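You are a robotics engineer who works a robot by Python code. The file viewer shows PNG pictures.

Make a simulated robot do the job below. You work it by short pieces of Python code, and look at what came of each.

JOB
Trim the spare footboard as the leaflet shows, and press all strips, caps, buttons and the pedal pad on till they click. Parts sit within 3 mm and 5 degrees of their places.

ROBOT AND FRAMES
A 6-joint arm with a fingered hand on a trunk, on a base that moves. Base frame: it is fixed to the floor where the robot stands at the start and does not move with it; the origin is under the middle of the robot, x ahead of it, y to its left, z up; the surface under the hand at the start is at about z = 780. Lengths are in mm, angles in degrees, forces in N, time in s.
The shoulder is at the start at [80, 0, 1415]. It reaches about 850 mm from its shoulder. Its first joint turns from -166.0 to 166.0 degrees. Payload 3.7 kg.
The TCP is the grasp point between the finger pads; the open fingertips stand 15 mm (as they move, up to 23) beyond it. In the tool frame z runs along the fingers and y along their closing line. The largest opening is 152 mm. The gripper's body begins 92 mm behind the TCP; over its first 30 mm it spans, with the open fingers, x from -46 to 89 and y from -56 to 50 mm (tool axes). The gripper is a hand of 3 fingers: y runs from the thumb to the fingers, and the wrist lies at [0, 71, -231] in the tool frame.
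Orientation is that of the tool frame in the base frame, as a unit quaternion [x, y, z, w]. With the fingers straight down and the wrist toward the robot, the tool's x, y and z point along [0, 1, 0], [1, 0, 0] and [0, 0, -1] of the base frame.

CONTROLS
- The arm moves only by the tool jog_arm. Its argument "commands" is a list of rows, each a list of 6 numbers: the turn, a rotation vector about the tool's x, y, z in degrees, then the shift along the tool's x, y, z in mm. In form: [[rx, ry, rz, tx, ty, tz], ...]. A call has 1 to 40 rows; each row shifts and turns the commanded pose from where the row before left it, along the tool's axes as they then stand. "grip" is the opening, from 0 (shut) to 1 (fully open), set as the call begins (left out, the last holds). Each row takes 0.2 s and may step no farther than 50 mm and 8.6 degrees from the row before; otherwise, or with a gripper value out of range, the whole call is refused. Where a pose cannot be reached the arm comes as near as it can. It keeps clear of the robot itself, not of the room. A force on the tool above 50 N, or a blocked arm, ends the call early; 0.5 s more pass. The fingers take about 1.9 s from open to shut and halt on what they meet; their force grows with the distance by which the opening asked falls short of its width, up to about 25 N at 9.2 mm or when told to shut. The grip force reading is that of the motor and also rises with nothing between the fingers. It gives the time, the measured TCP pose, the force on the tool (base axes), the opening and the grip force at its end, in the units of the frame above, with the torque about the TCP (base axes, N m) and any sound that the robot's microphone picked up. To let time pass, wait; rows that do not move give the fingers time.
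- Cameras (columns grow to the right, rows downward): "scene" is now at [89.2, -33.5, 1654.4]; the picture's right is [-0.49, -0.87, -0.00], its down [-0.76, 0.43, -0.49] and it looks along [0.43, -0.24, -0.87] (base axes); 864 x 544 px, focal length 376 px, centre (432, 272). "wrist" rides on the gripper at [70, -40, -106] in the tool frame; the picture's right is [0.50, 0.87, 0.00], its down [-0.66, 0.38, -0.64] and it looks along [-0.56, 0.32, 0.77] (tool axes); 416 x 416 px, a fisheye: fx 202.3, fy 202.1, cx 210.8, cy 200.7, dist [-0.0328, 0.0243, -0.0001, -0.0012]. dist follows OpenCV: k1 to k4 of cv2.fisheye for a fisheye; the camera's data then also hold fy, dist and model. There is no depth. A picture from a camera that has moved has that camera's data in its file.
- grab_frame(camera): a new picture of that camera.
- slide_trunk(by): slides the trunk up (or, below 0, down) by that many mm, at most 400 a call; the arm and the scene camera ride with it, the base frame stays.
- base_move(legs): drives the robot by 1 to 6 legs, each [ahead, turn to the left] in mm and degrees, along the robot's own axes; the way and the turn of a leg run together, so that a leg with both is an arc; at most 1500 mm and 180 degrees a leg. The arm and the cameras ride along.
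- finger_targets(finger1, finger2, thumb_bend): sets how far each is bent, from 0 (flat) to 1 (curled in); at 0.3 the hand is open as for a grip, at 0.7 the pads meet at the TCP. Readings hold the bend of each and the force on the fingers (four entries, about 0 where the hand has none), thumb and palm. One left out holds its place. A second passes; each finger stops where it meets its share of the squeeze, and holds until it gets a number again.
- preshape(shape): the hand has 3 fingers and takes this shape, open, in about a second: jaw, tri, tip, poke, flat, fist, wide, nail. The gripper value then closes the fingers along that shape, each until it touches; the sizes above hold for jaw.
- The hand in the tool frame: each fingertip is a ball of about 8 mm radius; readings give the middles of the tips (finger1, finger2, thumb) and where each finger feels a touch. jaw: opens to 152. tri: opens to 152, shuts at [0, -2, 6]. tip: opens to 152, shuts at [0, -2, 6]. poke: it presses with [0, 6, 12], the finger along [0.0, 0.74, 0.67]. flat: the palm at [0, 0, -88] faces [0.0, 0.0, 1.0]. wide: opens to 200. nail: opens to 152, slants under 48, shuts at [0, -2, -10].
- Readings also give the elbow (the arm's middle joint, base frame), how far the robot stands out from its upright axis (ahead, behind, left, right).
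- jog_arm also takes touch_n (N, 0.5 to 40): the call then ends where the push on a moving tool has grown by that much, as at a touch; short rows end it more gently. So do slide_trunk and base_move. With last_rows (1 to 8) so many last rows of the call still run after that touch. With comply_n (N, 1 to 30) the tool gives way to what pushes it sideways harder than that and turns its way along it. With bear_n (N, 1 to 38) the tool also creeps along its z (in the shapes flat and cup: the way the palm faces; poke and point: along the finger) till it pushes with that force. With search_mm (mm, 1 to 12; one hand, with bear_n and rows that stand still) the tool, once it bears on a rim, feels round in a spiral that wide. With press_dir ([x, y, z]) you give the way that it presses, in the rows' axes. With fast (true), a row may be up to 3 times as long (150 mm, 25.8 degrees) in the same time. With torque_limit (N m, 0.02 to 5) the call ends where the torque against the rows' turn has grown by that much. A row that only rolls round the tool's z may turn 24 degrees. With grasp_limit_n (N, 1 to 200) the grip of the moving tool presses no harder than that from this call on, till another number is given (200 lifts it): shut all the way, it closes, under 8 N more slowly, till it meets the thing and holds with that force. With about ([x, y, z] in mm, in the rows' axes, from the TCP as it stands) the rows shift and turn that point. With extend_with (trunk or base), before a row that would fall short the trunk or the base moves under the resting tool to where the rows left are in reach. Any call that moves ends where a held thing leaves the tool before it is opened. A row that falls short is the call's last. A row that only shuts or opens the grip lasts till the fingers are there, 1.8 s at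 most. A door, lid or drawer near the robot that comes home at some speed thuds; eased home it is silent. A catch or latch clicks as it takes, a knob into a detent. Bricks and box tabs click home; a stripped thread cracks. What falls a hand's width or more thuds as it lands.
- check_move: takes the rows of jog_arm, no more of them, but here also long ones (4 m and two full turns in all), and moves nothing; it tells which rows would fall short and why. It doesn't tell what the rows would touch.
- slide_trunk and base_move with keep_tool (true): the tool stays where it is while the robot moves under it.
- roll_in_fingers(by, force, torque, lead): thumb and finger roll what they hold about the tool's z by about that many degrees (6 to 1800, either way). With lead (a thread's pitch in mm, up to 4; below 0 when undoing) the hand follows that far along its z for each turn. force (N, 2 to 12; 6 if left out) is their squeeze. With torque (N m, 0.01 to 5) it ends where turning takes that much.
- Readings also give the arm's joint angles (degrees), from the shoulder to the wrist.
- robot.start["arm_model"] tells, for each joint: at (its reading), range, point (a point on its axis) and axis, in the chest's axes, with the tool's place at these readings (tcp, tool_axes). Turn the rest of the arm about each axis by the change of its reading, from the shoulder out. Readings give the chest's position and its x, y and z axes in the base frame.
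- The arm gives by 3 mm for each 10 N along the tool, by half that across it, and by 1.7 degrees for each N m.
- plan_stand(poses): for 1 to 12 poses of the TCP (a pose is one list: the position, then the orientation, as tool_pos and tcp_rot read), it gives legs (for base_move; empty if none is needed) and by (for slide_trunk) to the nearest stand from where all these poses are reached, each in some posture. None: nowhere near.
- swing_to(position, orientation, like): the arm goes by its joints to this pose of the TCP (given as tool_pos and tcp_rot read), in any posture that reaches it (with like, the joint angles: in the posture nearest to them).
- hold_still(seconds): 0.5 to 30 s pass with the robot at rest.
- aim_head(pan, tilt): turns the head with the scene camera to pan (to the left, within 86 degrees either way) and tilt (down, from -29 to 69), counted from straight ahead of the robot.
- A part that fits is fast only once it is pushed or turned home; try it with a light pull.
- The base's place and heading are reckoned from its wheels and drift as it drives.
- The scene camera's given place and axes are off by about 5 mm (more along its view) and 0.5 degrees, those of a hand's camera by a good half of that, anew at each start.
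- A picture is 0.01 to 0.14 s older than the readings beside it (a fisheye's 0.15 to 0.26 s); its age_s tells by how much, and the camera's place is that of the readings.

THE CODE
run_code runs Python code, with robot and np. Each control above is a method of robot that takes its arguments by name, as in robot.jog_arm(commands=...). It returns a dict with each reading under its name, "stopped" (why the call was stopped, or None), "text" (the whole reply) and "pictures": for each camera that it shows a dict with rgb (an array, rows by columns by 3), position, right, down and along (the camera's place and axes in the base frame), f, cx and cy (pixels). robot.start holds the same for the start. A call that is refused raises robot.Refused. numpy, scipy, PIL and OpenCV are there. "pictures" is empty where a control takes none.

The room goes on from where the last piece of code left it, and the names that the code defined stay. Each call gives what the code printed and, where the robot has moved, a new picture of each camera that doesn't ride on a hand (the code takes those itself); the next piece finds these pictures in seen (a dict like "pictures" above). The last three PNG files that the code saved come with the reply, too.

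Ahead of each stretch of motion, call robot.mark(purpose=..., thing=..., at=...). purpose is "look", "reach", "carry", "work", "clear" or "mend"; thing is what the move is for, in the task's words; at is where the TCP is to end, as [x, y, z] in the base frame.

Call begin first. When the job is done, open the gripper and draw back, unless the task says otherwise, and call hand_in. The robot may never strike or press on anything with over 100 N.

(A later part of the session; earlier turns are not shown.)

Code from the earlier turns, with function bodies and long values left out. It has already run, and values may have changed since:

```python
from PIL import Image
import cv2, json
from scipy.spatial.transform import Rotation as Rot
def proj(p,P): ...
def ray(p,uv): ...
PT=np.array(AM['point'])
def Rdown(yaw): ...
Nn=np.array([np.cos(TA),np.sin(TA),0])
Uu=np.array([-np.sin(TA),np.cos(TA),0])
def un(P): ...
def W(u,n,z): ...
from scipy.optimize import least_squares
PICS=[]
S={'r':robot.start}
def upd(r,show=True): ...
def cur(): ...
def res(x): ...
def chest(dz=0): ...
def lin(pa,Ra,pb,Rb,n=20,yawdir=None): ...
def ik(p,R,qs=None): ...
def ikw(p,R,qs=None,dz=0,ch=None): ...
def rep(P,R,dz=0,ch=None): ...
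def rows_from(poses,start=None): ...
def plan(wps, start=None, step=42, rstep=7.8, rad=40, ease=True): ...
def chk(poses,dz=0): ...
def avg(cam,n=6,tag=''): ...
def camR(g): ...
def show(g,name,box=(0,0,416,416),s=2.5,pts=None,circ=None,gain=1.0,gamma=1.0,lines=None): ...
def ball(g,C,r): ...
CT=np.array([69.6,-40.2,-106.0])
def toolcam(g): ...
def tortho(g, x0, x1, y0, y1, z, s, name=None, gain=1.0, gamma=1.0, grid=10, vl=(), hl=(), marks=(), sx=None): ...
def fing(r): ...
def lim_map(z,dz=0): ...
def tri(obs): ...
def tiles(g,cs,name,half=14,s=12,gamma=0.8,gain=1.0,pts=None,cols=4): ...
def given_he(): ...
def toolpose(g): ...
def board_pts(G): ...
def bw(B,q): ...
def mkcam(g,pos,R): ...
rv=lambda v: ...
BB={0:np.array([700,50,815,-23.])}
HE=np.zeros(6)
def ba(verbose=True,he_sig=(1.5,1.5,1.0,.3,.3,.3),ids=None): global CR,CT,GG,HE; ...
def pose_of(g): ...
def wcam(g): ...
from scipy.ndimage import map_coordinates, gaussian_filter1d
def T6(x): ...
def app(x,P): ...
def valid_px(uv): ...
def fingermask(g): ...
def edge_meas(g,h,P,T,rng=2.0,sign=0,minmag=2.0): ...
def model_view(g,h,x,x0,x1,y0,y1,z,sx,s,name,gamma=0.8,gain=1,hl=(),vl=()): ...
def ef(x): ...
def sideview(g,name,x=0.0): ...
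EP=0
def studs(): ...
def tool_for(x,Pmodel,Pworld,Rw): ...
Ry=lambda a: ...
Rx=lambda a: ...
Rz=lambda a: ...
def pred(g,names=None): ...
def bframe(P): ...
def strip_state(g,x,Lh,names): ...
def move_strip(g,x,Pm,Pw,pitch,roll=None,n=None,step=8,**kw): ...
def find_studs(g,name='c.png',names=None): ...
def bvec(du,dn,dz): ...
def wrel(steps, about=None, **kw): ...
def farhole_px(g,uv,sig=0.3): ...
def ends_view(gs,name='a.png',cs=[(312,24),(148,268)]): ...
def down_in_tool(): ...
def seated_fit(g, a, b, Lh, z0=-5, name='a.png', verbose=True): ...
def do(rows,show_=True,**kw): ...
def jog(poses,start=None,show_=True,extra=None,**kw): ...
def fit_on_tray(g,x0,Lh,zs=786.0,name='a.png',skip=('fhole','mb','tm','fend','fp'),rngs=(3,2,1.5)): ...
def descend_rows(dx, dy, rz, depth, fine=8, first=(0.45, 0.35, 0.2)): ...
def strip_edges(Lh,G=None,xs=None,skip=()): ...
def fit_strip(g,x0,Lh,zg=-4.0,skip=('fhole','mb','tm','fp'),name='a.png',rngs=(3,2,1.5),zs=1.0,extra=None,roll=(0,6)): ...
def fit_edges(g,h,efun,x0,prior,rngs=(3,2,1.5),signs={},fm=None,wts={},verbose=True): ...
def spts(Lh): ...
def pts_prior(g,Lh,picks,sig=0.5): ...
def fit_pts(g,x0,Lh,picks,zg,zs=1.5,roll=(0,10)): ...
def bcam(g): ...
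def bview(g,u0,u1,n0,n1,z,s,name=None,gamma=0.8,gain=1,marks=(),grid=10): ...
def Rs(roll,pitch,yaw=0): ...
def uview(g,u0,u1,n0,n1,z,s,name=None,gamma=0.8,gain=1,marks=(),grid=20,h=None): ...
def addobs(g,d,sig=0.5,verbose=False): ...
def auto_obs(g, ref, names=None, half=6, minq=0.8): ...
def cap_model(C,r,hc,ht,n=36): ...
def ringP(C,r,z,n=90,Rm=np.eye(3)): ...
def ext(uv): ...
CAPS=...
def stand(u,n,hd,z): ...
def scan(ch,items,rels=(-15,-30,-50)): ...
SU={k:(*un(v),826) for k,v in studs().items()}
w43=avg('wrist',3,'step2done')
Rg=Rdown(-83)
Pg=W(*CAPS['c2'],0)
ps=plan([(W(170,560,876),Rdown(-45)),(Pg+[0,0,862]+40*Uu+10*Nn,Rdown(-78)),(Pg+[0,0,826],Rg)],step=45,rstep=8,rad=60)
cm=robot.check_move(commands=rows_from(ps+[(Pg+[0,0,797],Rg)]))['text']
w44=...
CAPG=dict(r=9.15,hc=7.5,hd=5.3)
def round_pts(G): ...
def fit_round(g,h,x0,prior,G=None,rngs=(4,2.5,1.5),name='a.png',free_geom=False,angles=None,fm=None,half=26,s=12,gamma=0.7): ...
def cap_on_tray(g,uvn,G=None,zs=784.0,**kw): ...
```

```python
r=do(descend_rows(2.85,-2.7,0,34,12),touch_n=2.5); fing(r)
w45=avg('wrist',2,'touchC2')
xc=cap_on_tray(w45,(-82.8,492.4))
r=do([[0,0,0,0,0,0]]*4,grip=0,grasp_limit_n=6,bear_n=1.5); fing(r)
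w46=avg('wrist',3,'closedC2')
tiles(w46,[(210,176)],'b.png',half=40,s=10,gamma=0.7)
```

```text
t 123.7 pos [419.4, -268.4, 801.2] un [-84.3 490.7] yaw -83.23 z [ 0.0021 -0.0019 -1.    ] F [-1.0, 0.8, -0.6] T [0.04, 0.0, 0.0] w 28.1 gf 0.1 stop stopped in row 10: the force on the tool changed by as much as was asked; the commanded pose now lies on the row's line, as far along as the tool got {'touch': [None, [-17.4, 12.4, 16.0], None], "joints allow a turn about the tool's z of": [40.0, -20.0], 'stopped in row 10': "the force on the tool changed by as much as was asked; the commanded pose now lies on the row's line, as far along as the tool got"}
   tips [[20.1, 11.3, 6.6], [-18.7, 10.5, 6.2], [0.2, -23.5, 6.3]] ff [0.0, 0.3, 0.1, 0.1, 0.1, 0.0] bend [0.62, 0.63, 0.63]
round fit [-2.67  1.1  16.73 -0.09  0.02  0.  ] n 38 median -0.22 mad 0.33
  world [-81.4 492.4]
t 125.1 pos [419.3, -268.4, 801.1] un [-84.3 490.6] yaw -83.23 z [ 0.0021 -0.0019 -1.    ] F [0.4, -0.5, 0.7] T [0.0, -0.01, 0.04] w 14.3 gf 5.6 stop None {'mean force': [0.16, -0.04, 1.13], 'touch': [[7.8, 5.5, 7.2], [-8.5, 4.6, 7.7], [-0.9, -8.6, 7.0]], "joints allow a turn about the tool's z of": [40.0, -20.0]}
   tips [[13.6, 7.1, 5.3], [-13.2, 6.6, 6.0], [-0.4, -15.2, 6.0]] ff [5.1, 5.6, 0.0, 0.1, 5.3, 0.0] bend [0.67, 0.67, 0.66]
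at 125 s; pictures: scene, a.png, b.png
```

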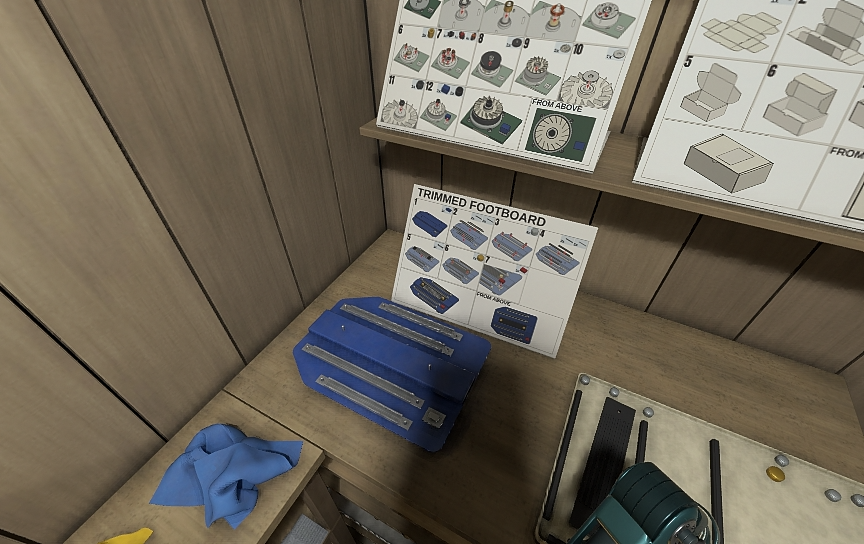

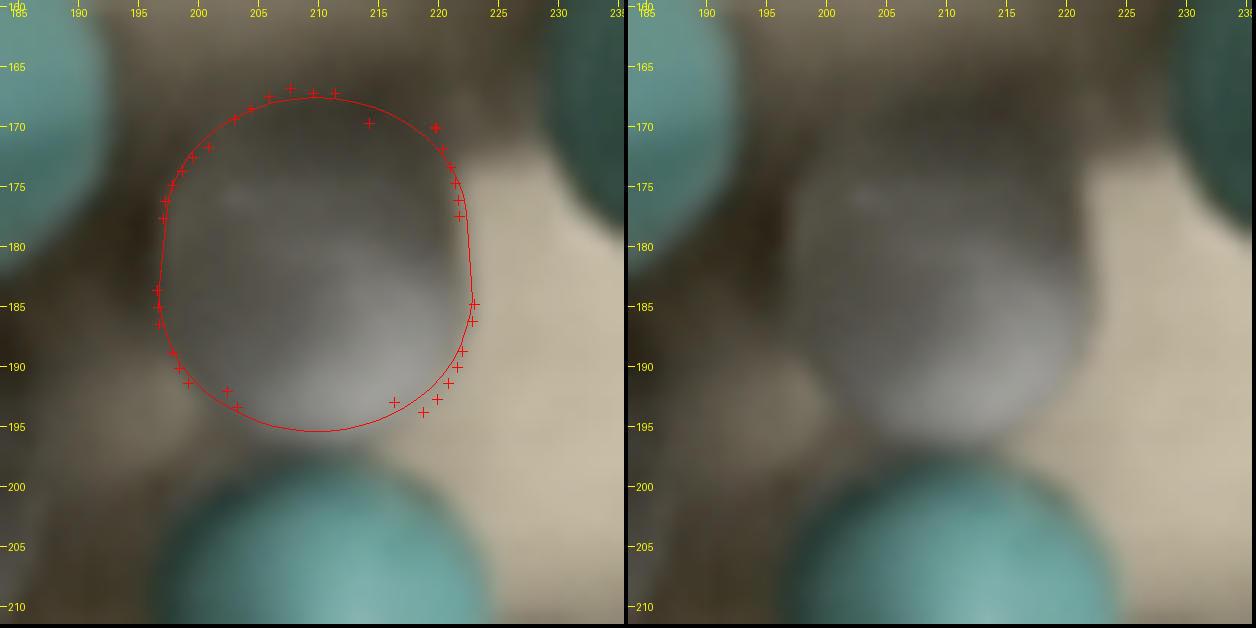

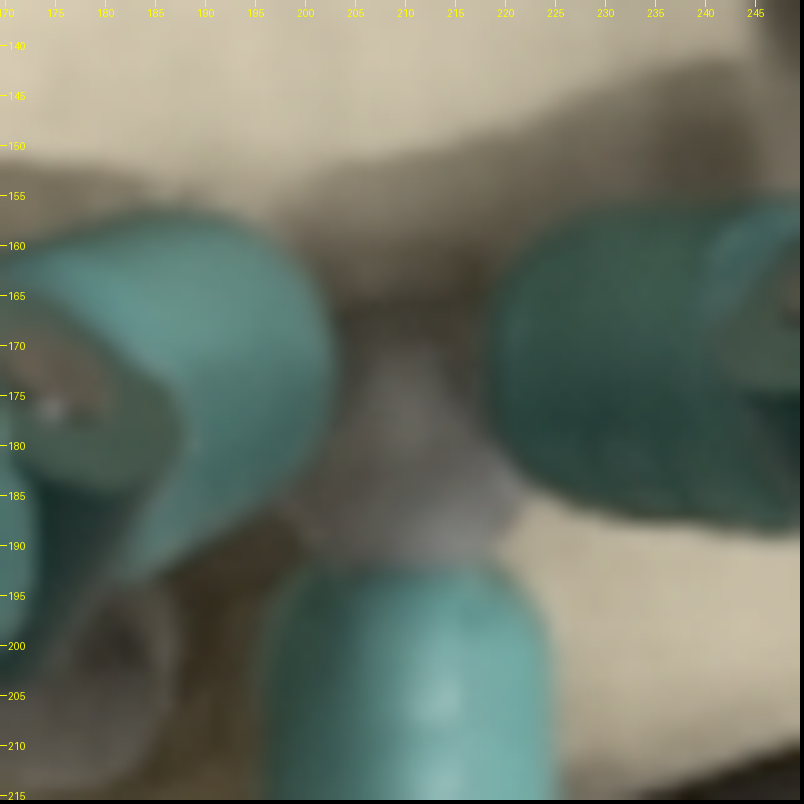

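```python
import inspect
names=['upd','brief','fing','cur','do','rel','jog','plan','rows_from','chk','rep','ikw','chest','stand','scan','legs_end','wrel','bvec','bframe','descend_rows','down_in_tool','avg','show','tiles','tortho','uview','bview','sideview','proj','ray','onz','tri','toolcam','wcam','pose_of','pred','find_studs','addobs','auto_obs','ba','fingermask','fit_round','cap_on_tray','ringP','studs','Rdown','Rs','W','un','T6','app','model_view']
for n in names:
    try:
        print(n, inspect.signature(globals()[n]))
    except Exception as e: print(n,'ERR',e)
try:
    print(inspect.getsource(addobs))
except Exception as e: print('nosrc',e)
print(cur()); print(BB, EP); print(CAPG); print(CAPS)
print(list(PICS.keys()))
print(S['r'].keys())
```

```text
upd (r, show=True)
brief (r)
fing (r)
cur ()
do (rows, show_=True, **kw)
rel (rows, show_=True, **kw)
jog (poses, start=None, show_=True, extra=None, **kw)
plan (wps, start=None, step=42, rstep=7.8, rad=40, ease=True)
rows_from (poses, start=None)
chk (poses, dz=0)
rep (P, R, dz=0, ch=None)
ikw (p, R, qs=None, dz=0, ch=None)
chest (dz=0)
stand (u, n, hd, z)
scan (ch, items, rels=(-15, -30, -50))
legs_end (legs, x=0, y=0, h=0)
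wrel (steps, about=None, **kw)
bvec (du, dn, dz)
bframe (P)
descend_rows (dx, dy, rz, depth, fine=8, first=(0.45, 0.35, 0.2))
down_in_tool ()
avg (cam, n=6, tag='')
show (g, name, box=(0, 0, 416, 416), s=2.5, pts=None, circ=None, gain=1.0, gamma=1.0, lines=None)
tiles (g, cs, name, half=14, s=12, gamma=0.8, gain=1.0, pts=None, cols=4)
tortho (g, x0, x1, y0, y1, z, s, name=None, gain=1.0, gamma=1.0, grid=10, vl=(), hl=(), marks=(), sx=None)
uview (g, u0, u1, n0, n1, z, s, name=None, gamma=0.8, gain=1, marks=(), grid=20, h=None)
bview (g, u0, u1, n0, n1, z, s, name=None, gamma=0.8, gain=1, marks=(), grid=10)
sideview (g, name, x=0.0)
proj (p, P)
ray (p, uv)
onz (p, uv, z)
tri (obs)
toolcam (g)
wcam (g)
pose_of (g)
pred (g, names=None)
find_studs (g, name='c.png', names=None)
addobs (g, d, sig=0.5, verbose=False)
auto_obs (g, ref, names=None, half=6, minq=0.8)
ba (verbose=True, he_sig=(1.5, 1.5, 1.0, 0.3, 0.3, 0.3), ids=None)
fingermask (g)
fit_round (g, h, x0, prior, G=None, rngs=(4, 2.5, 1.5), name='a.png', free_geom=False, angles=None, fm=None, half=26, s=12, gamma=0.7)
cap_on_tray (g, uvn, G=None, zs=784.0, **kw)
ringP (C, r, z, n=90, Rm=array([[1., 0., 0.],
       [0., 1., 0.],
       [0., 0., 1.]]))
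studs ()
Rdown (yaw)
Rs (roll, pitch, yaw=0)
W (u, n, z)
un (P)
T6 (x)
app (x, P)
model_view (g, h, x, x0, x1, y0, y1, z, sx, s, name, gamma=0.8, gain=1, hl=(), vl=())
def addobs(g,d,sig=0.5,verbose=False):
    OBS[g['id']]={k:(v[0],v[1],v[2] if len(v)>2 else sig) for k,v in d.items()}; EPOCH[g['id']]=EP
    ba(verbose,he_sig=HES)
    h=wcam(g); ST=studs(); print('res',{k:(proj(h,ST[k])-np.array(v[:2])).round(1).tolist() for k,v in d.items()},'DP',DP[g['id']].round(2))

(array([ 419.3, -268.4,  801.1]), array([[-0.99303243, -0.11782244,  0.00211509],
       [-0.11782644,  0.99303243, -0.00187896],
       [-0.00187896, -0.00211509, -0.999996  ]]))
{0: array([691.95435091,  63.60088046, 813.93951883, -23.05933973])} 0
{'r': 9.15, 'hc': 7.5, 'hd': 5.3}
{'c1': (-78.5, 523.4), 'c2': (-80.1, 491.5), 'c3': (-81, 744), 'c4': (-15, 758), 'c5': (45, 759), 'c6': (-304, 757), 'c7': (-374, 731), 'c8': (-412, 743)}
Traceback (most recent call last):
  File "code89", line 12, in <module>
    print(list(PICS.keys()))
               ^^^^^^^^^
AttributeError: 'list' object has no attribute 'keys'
at 125 s; pictures: none, as the robot has not moved
```

```python
gs=avg('scene',4,'s5'); Image.fromarray(gs['rgb']).resize((1728,1088),Image.BICUBIC).save('a.png')
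g=avg('wrist',6,'w47'); show(g,'b.png',gamma=0.7)
ST=studs(); print({k:un(v).round(1).tolist() for k,v in ST.items()})
print(S['r']['text'])
```

```text
{'FOL': [525.3, 730.0], 'FOR': [326.9, 729.3], 'FIL': [606.4, 682.0], 'FIR': [327.3, 681.1], 'CL': [557.1, 613.6], 'CR': [336.3, 612.9], 'NIL': [606.8, 545.5], 'NIR': [327.7, 544.6], 'NOL': [526.1, 497.0], 'NOR': [327.7, 496.4]}
time: 125.1
tool_pos: [419.3, -268.4, 801.1]
tcp_rot: [-0.059, 0.998, -0.001, 0.001]
wrist_force: [0.4, -0.5, 0.7]
mean force: [0.16, -0.04, 1.13]
torque: [0.0, -0.01, 0.04]
gripper_width: 14.3
grip_force: 5.6
shape: tip
bend: [0.67, 0.67, 0.66]
finger forces: [5.1, 5.6, 0.0, 0.1, 5.3, 0.0]
fingertips: [[13.6, 7.1, 5.3], [-13.2, 6.6, 6.0], [-0.4, -15.2, 6.0]]
touch: [[7.8, 5.5, 7.2], [-8.5, 4.6, 7.7], [-0.9, -8.6, 7.0]]
joint angles: [23.7, 3.8, 0.0, 126.2, -22.5, -95.3, -153.0]
elbow: [258.4, -31.5, 889.0]
joints allow a turn about the tool's z of: [40.0, -20.0]
trunk travel left (down, up): [-588.0, 252.0]
robot x, y, heading: [148.6, 39.7, -23.6]
stands out: [423.0, 268.0, 304.0, 304.0]
chest position: [146.8, 38.7, 1227.1]
chest axes: [[0.9185, -0.3955, 0.0001], [0.3955, 0.9185, 0.0], [-0.0001, 0.0, 1.0]]
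head pan, tilt: [27.9, 42.0]
at 125 s; pictures: a.png, b.png
```

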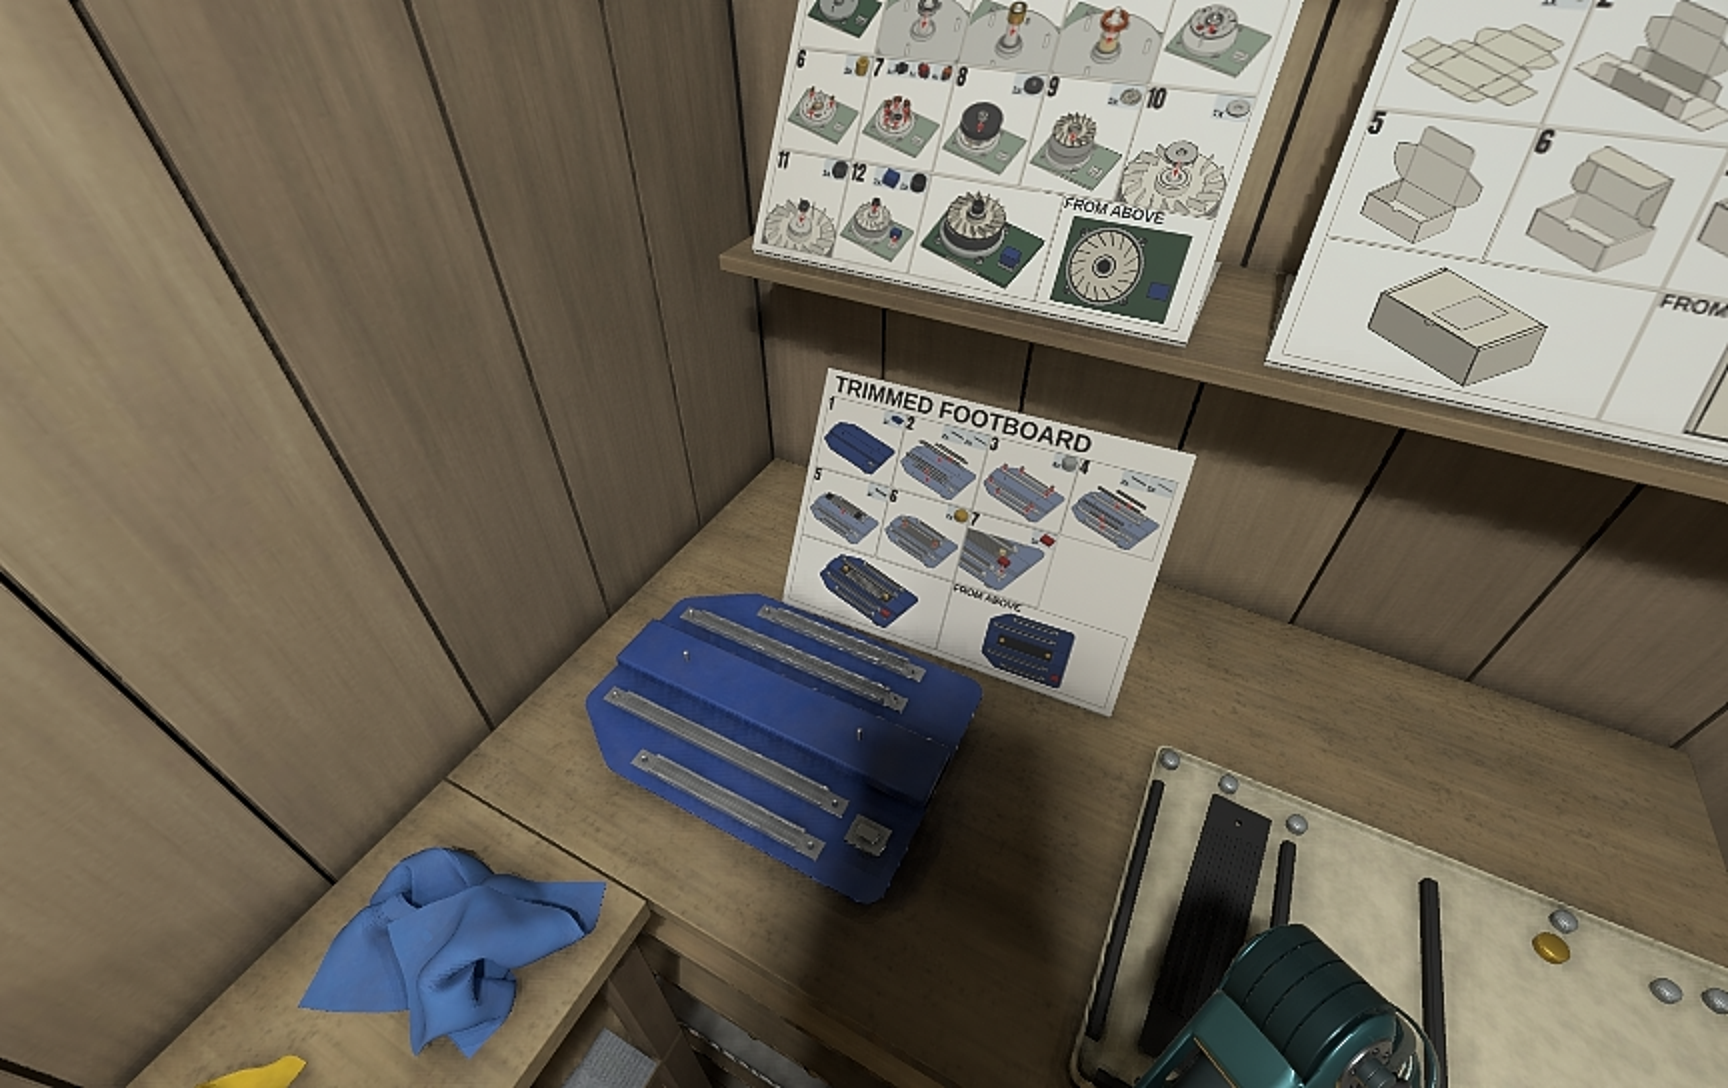

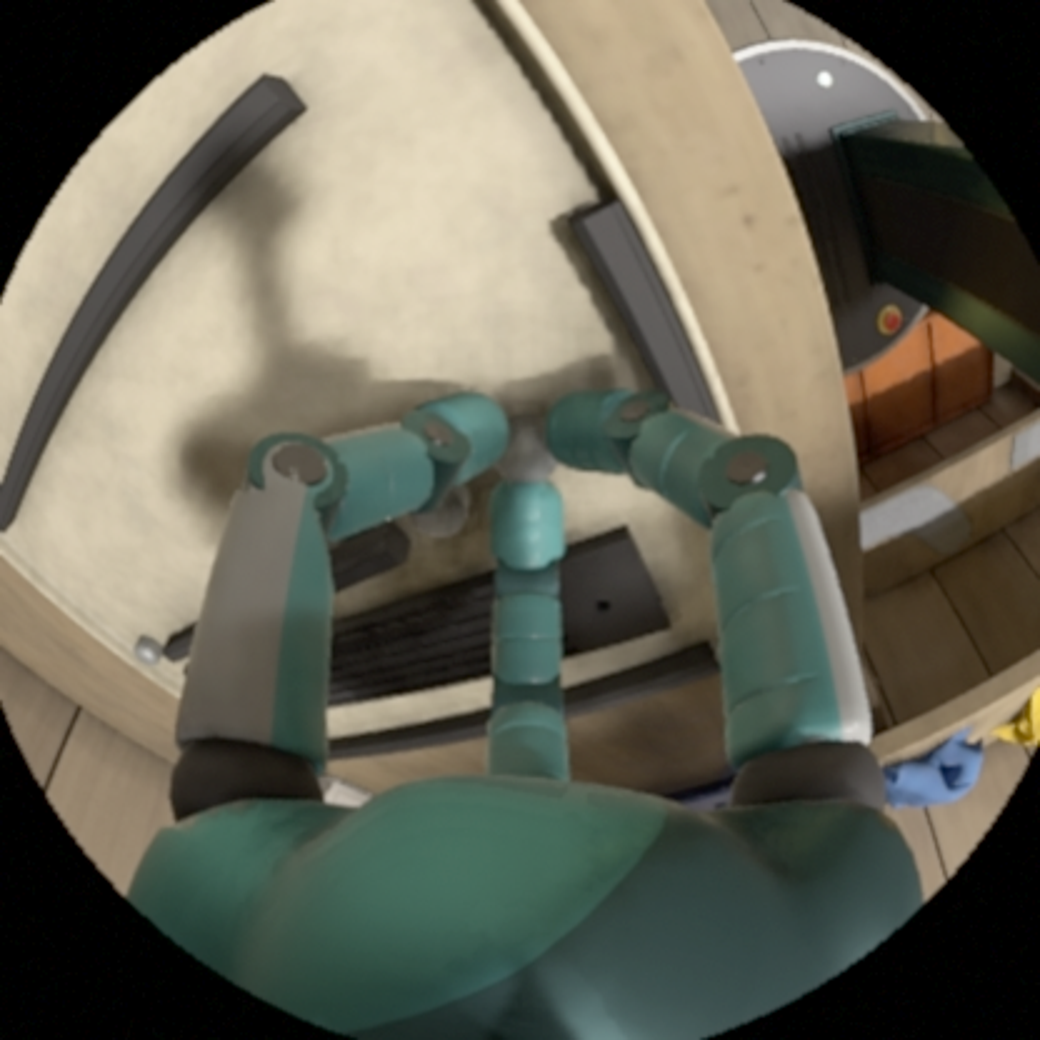

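```python
p,R=cur(); ST=studs()
tgt=ST['NOL'].copy(); tgt[2]=816+16.5+18
robot.mark(purpose='carry',thing='cap',at=[float(v) for v in tgt.round(0)])
r=do([[0,0,0,0,0,-4],[0,0,0,0,0,-8],[0,0,0,0,0,-10],[0,0,0,0,0,-10]]); fing(r)
g=avg('wrist',6,'w48'); show(g,'b.png',box=(150,120,280,250),s=8,gamma=0.7)
wps=[(W(60,520,850),Rdown(-78)),(W(230,545,876),Rdown(-66)),(W(440,510,876),Rdown(-57)),(tgt+[0,0,14],Rdown(-54)),(tgt,Rdown(-54))]
ps=plan(wps); print(len(ps)); o=chk(ps); print(o.round(0)[:,:3].T)
```

```text
t 126.4 pos [420.6, -268.2, 832.4] un [-83.7 491.8] yaw -83.23 z [ 0.0022 -0.0039 -1.    ] F [-1.8, -0.9, 0.6] T [0.0, 0.01, -0.01] w 14.3 gf 5.4 stop None {'touch': [[8.1, 5.5, 8.6], [-8.4, 3.9, 7.9], [0.2, -8.8, 7.7]], "joints allow a turn about the tool's z of": [30.0, -20.0]}
   tips [[13.6, 7.1, 5.3], [-13.2, 6.6, 6.0], [-0.4, -15.2, 6.0]] ff [4.9, 5.1, 0.0, 0.0, 5.1, 0.0] bend [0.67, 0.67, 0.66]
17
max err 23.7 J6min -115 J7 -154..-101 J4min 66 elbow zmin 893 (n 274)
[[   0.    0.    0.    0.    3.    9.   14.   18.   21.   23.   24.   22.
    18.   11.    0.    0.    0.]
 [-104. -107. -110. -113. -115. -115. -115. -115. -115. -115. -115. -115.
  -115. -115. -114. -111. -109.]
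 [-154. -151. -148. -145. -142. -140. -138. -135. -133. -129. -126. -122.
  -118. -114. -108. -103. -101.]]
at 126 s; pictures: scene, b.png
```

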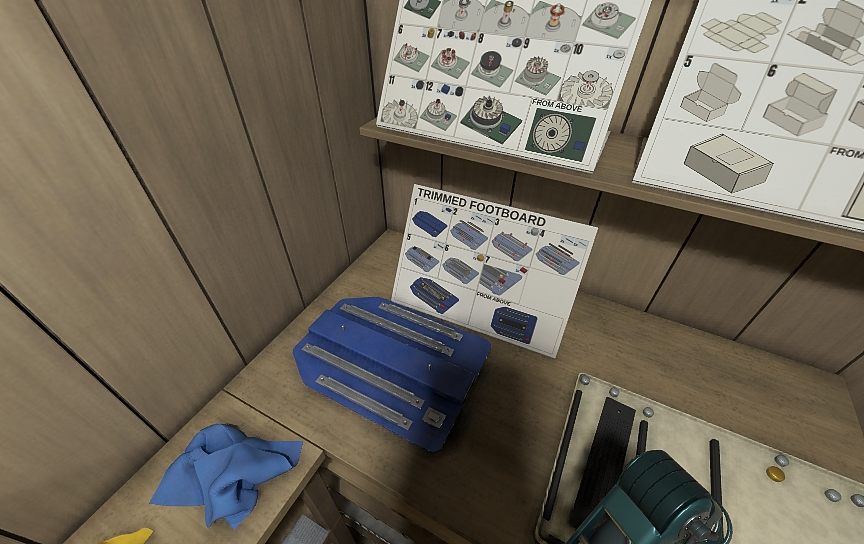

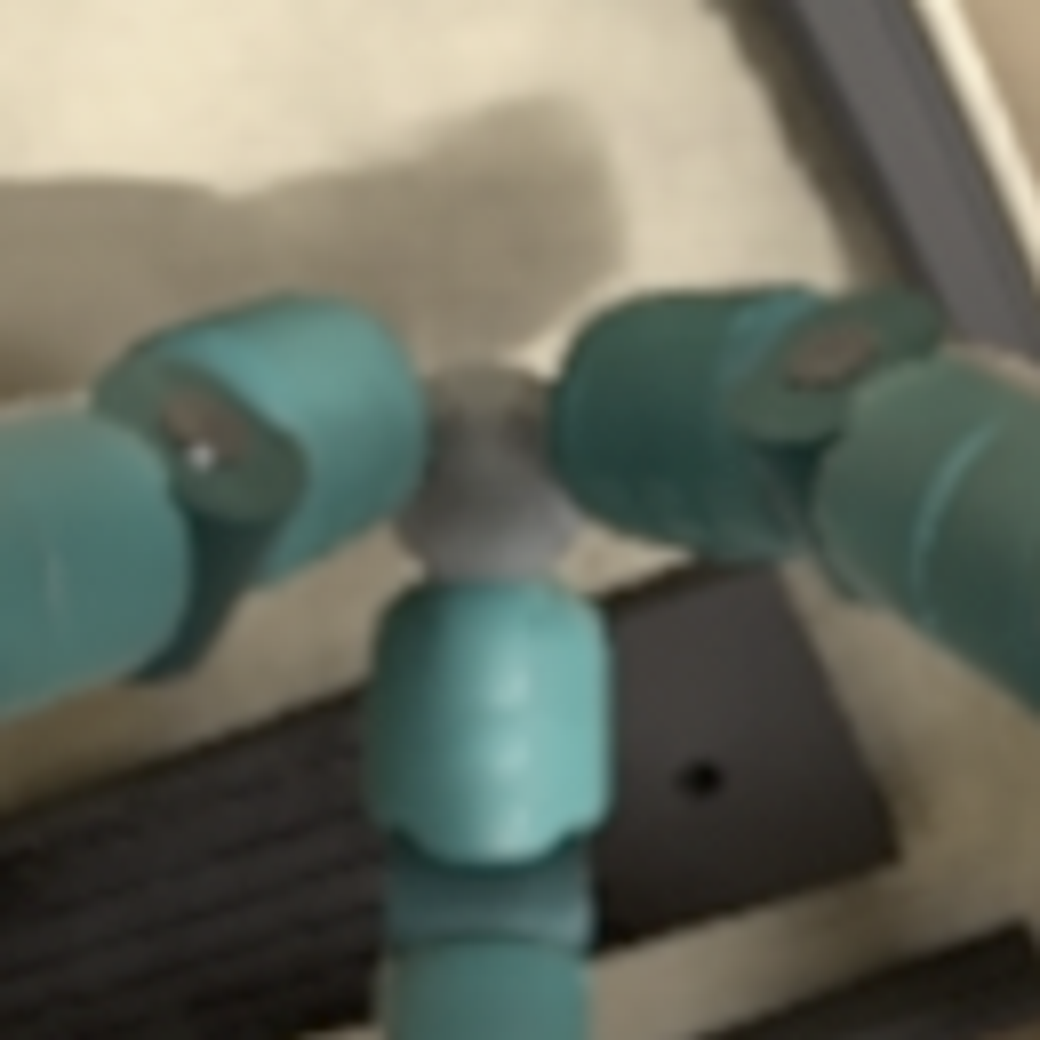

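```python
for wps in ([(W(40,580,850),Rdown(-76)),(W(220,610,874),Rdown(-64)),(W(440,545,872),Rdown(-56)),(tgt+[0,0,12],Rdown(-54)),(tgt,Rdown(-54))],
            [(W(40,570,848),Rdown(-76)),(W(220,600,872),Rdown(-64)),(W(440,535,868),Rdown(-56)),(tgt+[0,0,10],Rdown(-54)),(tgt,Rdown(-54))]):
    ps=plan(wps,rad=90); print(len(ps)); o=chk(ps); print(o.round(0)[:,:3].T); print([un(p).round().tolist()+[round(p[2])] for p,R in ps])
```

```text
18
max err 0.0 J6min -115 J7 -154..-101 J4min 66 elbow zmin 894 (n 278)
[[   0.    0.    0.    0.    0.    0.    0.    0.    0.    0.    0.    0.
     0.    0.    0.    0.    0.    0.]
 [-103. -105. -107. -108. -109. -111. -112. -112. -113. -114. -114. -115.
  -115. -114. -113. -112. -111. -109.]
 [-154. -152. -149. -146. -144. -142. -140. -138. -135. -132. -129. -125.
  -122. -117. -113. -108. -103. -101.]]
[[-67.0, 503.0, 835], [-39.0, 523.0, 839], [-6.0, 546.0, 843], [29.0, 565.0, 848], [67.0, 580.0, 854], [106.0, 590.0, 859], [146.0, 597.0, 864], [186.0, 600.0, 868], [226.0, 599.0, 871], [267.0, 594.0, 873], [306.0, 585.0, 873], [345.0, 573.0, 873], [384.0, 561.0, 872], [422.0, 548.0, 871], [460.0, 533.0, 869], [496.0, 514.0, 866], [520.0, 500.0, 861], [526.0, 497.0, 850]]
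18
max err 1.6 J6min -115 J7 -154..-101 J4min 66 elbow zmin 894 (n 277)
[[   0.    0.    0.    0.    0.    0.    0.    0.    0.    0.    0.    2.
     1.    0.    0.    0.    0.    0.]
 [-103. -105. -107. -108. -110. -111. -112. -113. -114. -114. -115. -115.
  -115. -115. -114. -112. -111. -109.]
 [-154. -152. -149. -146. -144. -142. -140. -138. -135. -132. -129. -125.
  -122. -117. -113. -108. -103. -101.]]
[[-67.0, 502.0, 835], [-38.0, 520.0, 838], [-4.0, 541.0, 842], [32.0, 558.0, 847], [69.0, 571.0, 852], [107.0, 581.0, 857], [147.0, 587.0, 862], [186.0, 590.0, 866], [226.0, 589.0, 869], [266.0, 584.0, 870], [305.0, 575.0, 870], [343.0, 564.0, 870], [381.0, 552.0, 869], [419.0, 540.0, 868], [457.0, 527.0, 866], [494.0, 511.0, 863], [519.0, 500.0, 859], [526.0, 497.0, 850]]
at 126 s; pictures: none, as the robot has not moved
```

```python
wps=[(W(40,585,850),Rdown(-76)),(W(220,620,875),Rdown(-64)),(W(445,552,872),Rdown(-56)),(tgt+[0,0,12],Rdown(-54)),(tgt,Rdown(-54))]
ps=plan(wps,rad=90); o=chk(ps)
r=jog(ps); fing(r)
g=avg('wrist',6,'w49'); show(g,'b.png',gamma=0.7,pts=list(pred(g).values())); find_studs(g)
```

```text
max err 0.0 J6min -114 J7 -154..-101 J4min 66 elbow zmin 894 (n 278)
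t 130.5 pos [662.2, 291.9, 850.5] un [526.3 496.7] yaw -53.89 z [ 0.0032  0.0031 -1.    ] F [0.4, -0.4, 0.1] T [0.03, 0.01, 0.01] w 13.9 gf 6.0 stop None {'touch': [[8.3, 4.4, 7.9], [-8.6, 4.0, 8.4], [0.2, -8.8, 8.0]], "joints allow a turn about the tool's z of": [10.0, -70.0]}
   tips [[13.6, 7.1, 5.3], [-13.2, 6.6, 6.0], [-0.4, -15.2, 6.0]] ff [4.2, 4.8, 0.1, 0.0, 4.7, 0.1] bend [0.67, 0.67, 0.66]
{'FOL': [18.9, 177.0], 'FIL': [69.5, 225.2], 'CL': [86.7, 210.0], 'NIL': [166.4, 228.7], 'NOL': [209.3, 161.2]}
at 130 s; pictures: scene, b.png, c.png
```

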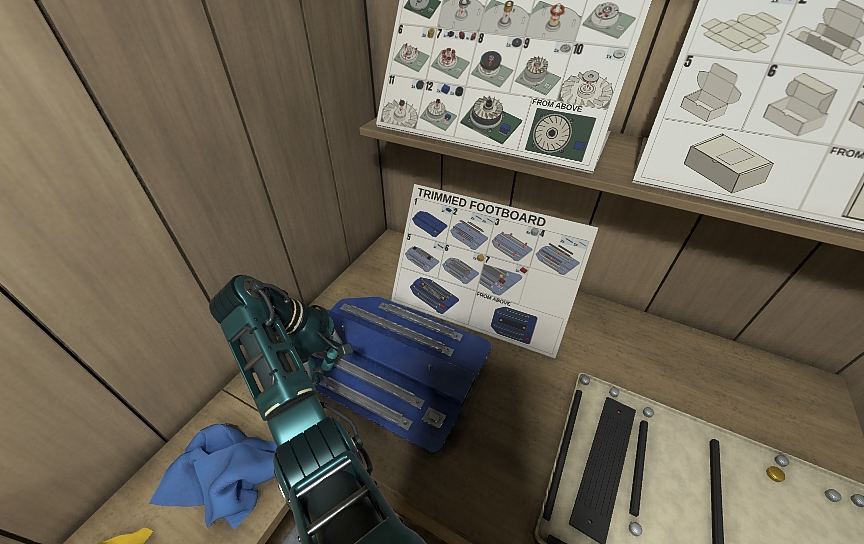

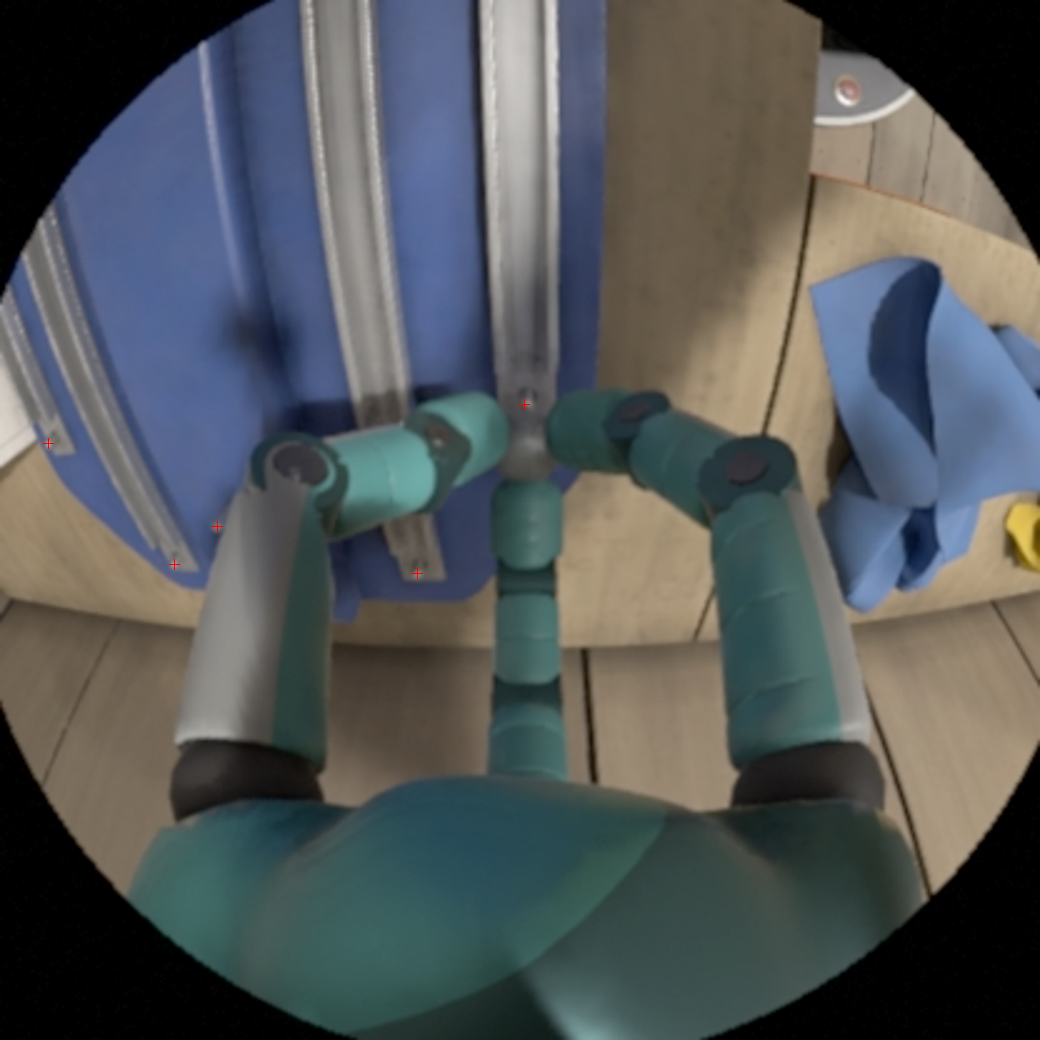

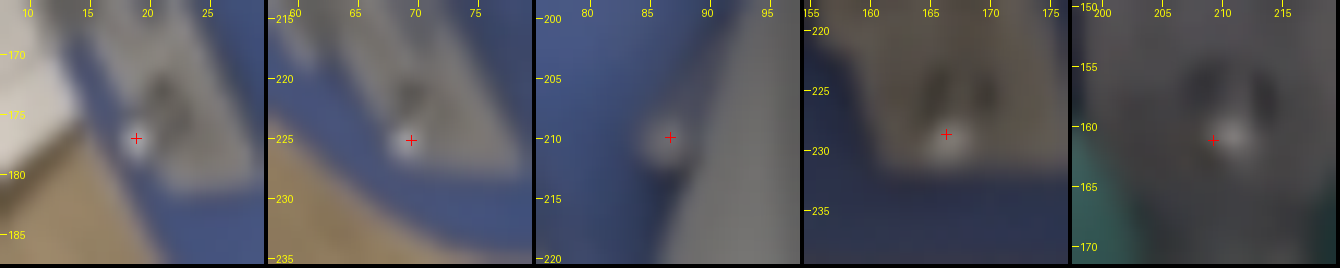

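```python
addobs(g,{'FOL':(18.9,177.1),'FIL':(69.0,225.3),'CL':(86.4,210.3),'NIL':(166.5,229.0),'NOL':(210.7,161.0,0.35)})
p,R=pose_of(g); ST=studs(); print('stud in tool',(R.T@(ST['NOL']-p)).round(2))
h=toolcam(g); d=ray(h,(210.7,161.0)); print(d)
zt=(R.T@(ST['NOL']-p))[2]; d=np.array(d[1] if isinstance(d,tuple) else d); print('direct',(CT+d*(zt-CT[2])/d[2]).round(2))
g48=[x for x in PICS if x['tag']=='w48'][0]
xc=fit_round(g48,toolcam(g48),[0,0,16.8,0,0,0],lambda x:np.r_[(x[2]-16.8)/0.5,x[3:6]/3],name='a.png')
print(CT,HE)
```

```text
res {'FOL': [-0.3, -0.1], 'FIL': [0.4, 0.0], 'CL': [0.4, -0.2], 'NIL': [0.3, -0.1], 'NOL': [-0.3, 0.1]} DP [ 0.44  0.14 -0.57 -0.01  0.04  0.03]
stud in tool [ 0.19 -0.23 36.28]
[-0.42061725  0.24179599  0.87442314]
direct [ 0.42 -0.05 36.28]
round fit [-1.16  0.44 17.04  0.08  0.57 -0.15] n 11 median 0.27 mad 0.27
[  68.84891659  -39.38297336 -105.97776101] [-0.75108341  0.01702664  0.02223899 -0.16553518 -0.24179275  0.09001259]
at 130 s; pictures: a.png
```

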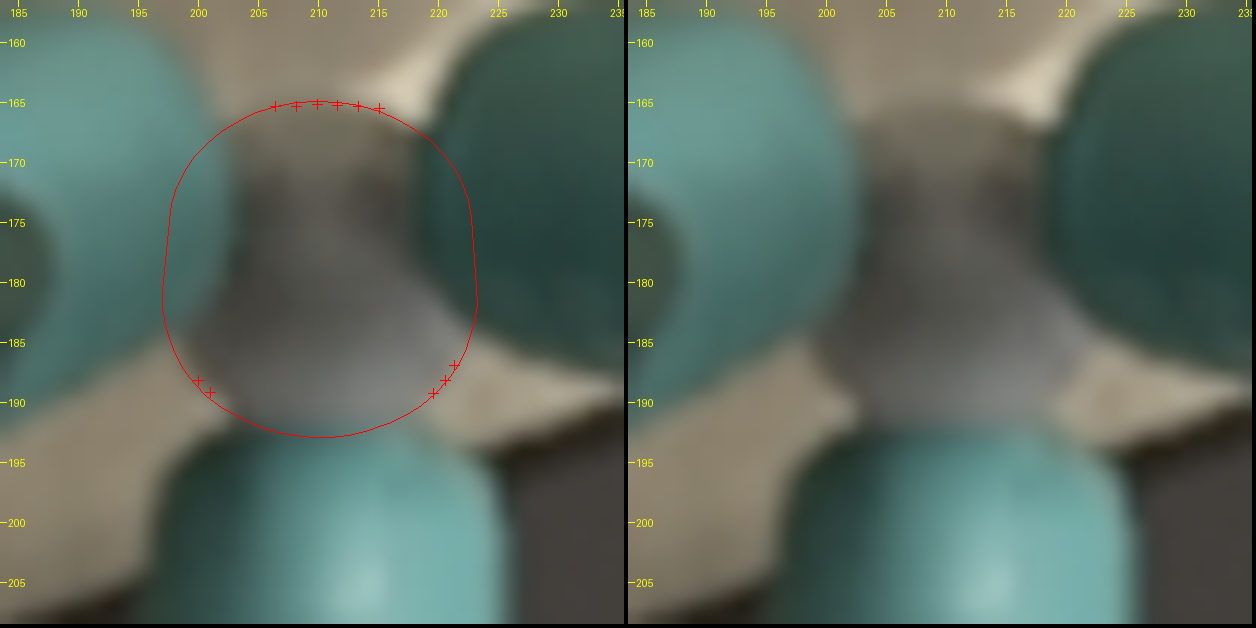

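```python
g49=g
r=do([[0,0,0,0.5,-0.2,5],[0,0,0,0.4,-0.15,5],[0,0,0,0.1,0,2.5]])
g=avg('wrist',6,'w50'); d=auto_obs(g,g49,names=['FOL','FIL','CL','NIL']); print(d); addobs(g,d)
p,R=pose_of(g); ST=studs(); print('stud in tool',(R.T@(ST['NOL']-p)).round(2))
find_studs(g); show(g,'b.png',box=(150,100,280,230),s=8,gamma=0.7,lines=[proj(wcam(g),np.array([ST['NOL']+bvec(a,b,-0.6) for a in (-11,-90)])) for b in (-9.4,9.4)])
```

```text
t 131.5 pos [661.4, 291.3, 838.6] un [525.4 496.2] yaw -53.89 z [ 0.0032  0.0031 -1.    ] F [0.0, 0.4, -0.9] T [0.03, 0.0, 0.0] w 13.2 gf 6.3 stop None {'touch': [[8.1, 5.2, 7.5], [-8.8, 3.5, 8.0], [0.0, -8.9, 8.3]], "joints allow a turn about the tool's z of": [10.0, -70.0]}
{'FOL': (np.float64(12.54), np.float64(183.22), 0.5), 'FIL': (np.float64(64.71), np.float64(232.17), 0.5), 'NIL': (np.float64(164.19), np.float64(237.06), 0.5)}
res {'FOL': [-0.0, -0.0], 'FIL': [0.4, -0.1], 'NIL': [-0.1, 0.2]} DP [0.   0.41 0.05 0.02 0.02 0.03]
stud in tool [-0.57 -1.11 24.62]
{'FOL': [12.5, 183.2], 'FIL': [65.1, 232.1], 'CL': [80.9, 219.2], 'NIL': [164.1, 237.3], 'NOL': [208.5, 169.1]}
at 132 s; pictures: scene, c.png, b.png
```

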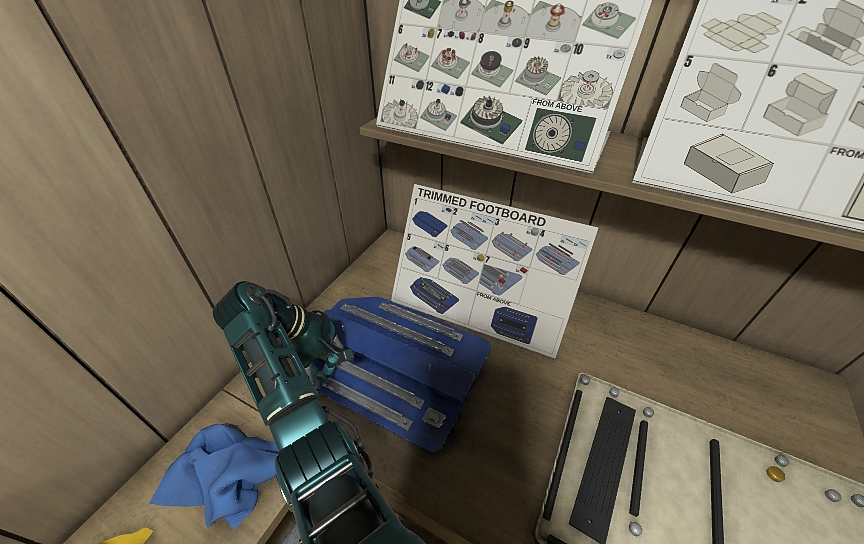

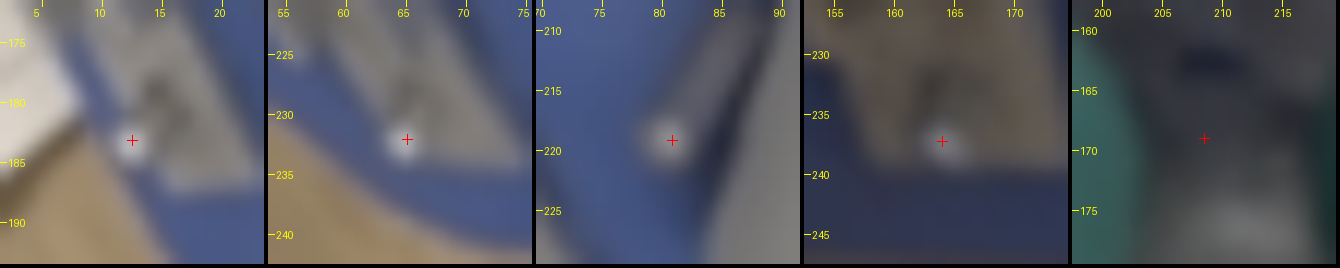

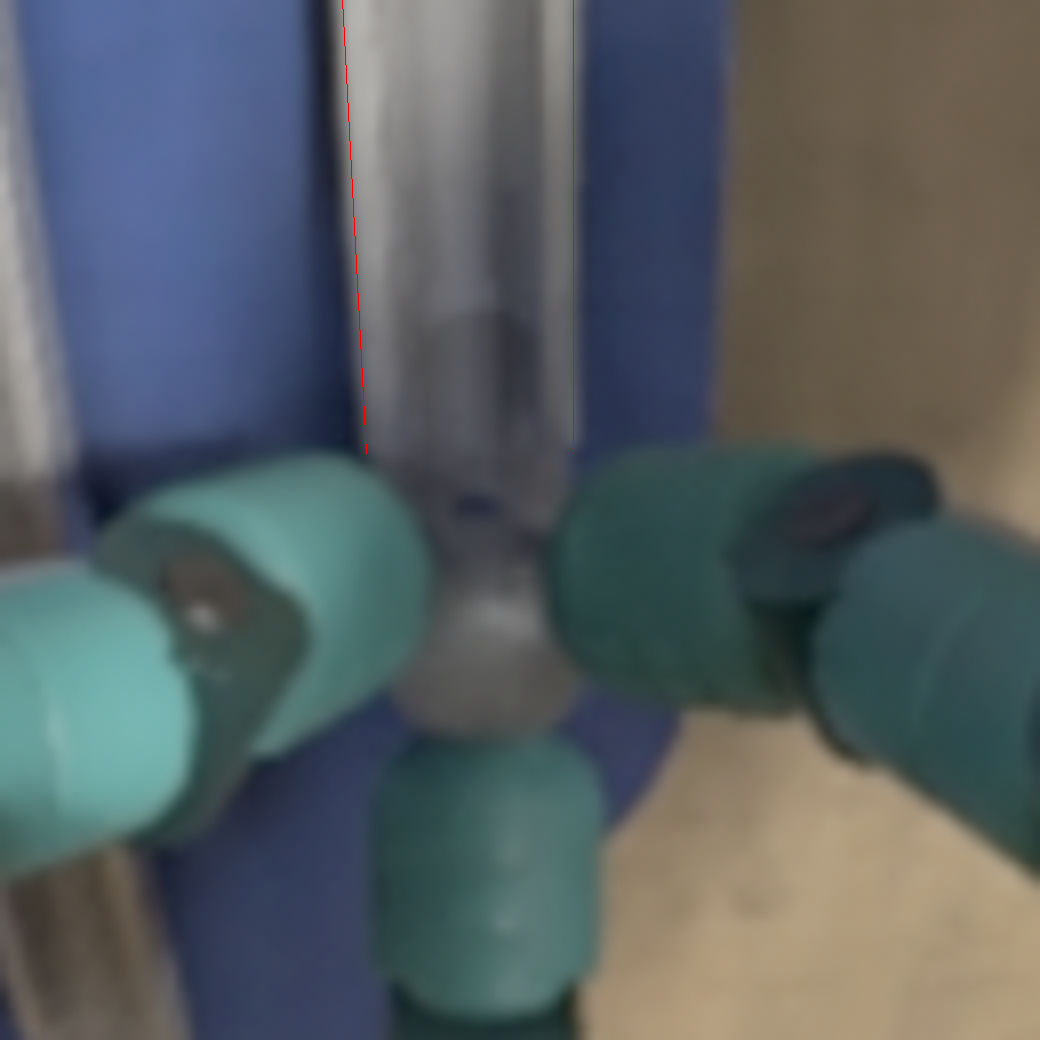

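```python
g50=g
r=do([[0,0,0,0.2,-0.9,1.5],[0,0,0,0,-0.3,1.5]]+[[0,0,0,0,0,1.5]]*9,touch_n=3); fing(r)
r=upd(robot.hold_still(seconds=0.5))
g=avg('wrist',6,'w51'); d=auto_obs(g,g50,names=['FOL','FIL','CL','NIL']); print(d); addobs(g,d)
p,R=pose_of(g); ST=studs(); print('stud in tool',(R.T@(ST['NOL']-p)).round(2))
show(g,'b.png',box=(150,100,280,230),s=8,gamma=0.7,lines=[proj(wcam(g),np.array([ST['NOL']+bvec(a,b,-0.6) for a in (-11,-90)])) for b in (-9.4,9.4)])
```

```text
t 133.6 pos [659.9, 289.5, 831.6] un [523.2 495.5] yaw -53.89 z [ 0.0051  0.0038 -1.    ] F [0.9, -0.3, 1.4] T [-0.01, -0.01, 0.02] w 13.6 gf 5.8 stop stopped in row 8: the force on the tool changed by as much as was asked; the commanded pose now lies on the row's line, as far along as the tool got {'touch': [[8.2, 5.6, 8.4], [-7.6, 3.7, 7.6], [0.1, -8.8, 7.9]], "joints allow a turn about the tool's z of": [20.0, -70.0], 'stopped in row 8': "the force on the tool changed by as much as was asked; the commanded pose now lies on the row's line, as far along as the tool got"}
   tips [[13.6, 7.1, 5.3], [-13.2, 6.6, 6.0], [0.3, -15.0, 6.2]] ff [4.2, 4.9, 0.0, 0.0, 5.0, 0.0] bend [0.67, 0.67, 0.66]
t 134.1 pos [659.9, 289.5, 831.5] un [523.2 495.5] yaw -53.89 z [ 0.0051  0.0038 -1.    ] F [0.7, -0.7, 2.1] T [0.03, -0.02, -0.01] w 13.6 gf 6.3 stop None {'mean force': [-0.18, 0.11, 0.89], 'touch': [[7.6, 4.9, 7.4], [-8.5, 3.7, 8.7], [1.4, -9.0, 7.5]]}
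{'FOL': (np.float64(9.98), np.float64(187.89), 0.5), 'FIL': (np.float64(62.73), np.float64(237.06), 0.5)}
res {'FOL': [-0.2, 0.1], 'FIL': [0.5, 0.1]} DP [-0.16  0.51  0.11 -0.01 -0.02  0.08]
stud in tool [-2.29 -0.26 17.11]
at 134 s; pictures: scene, b.png
```

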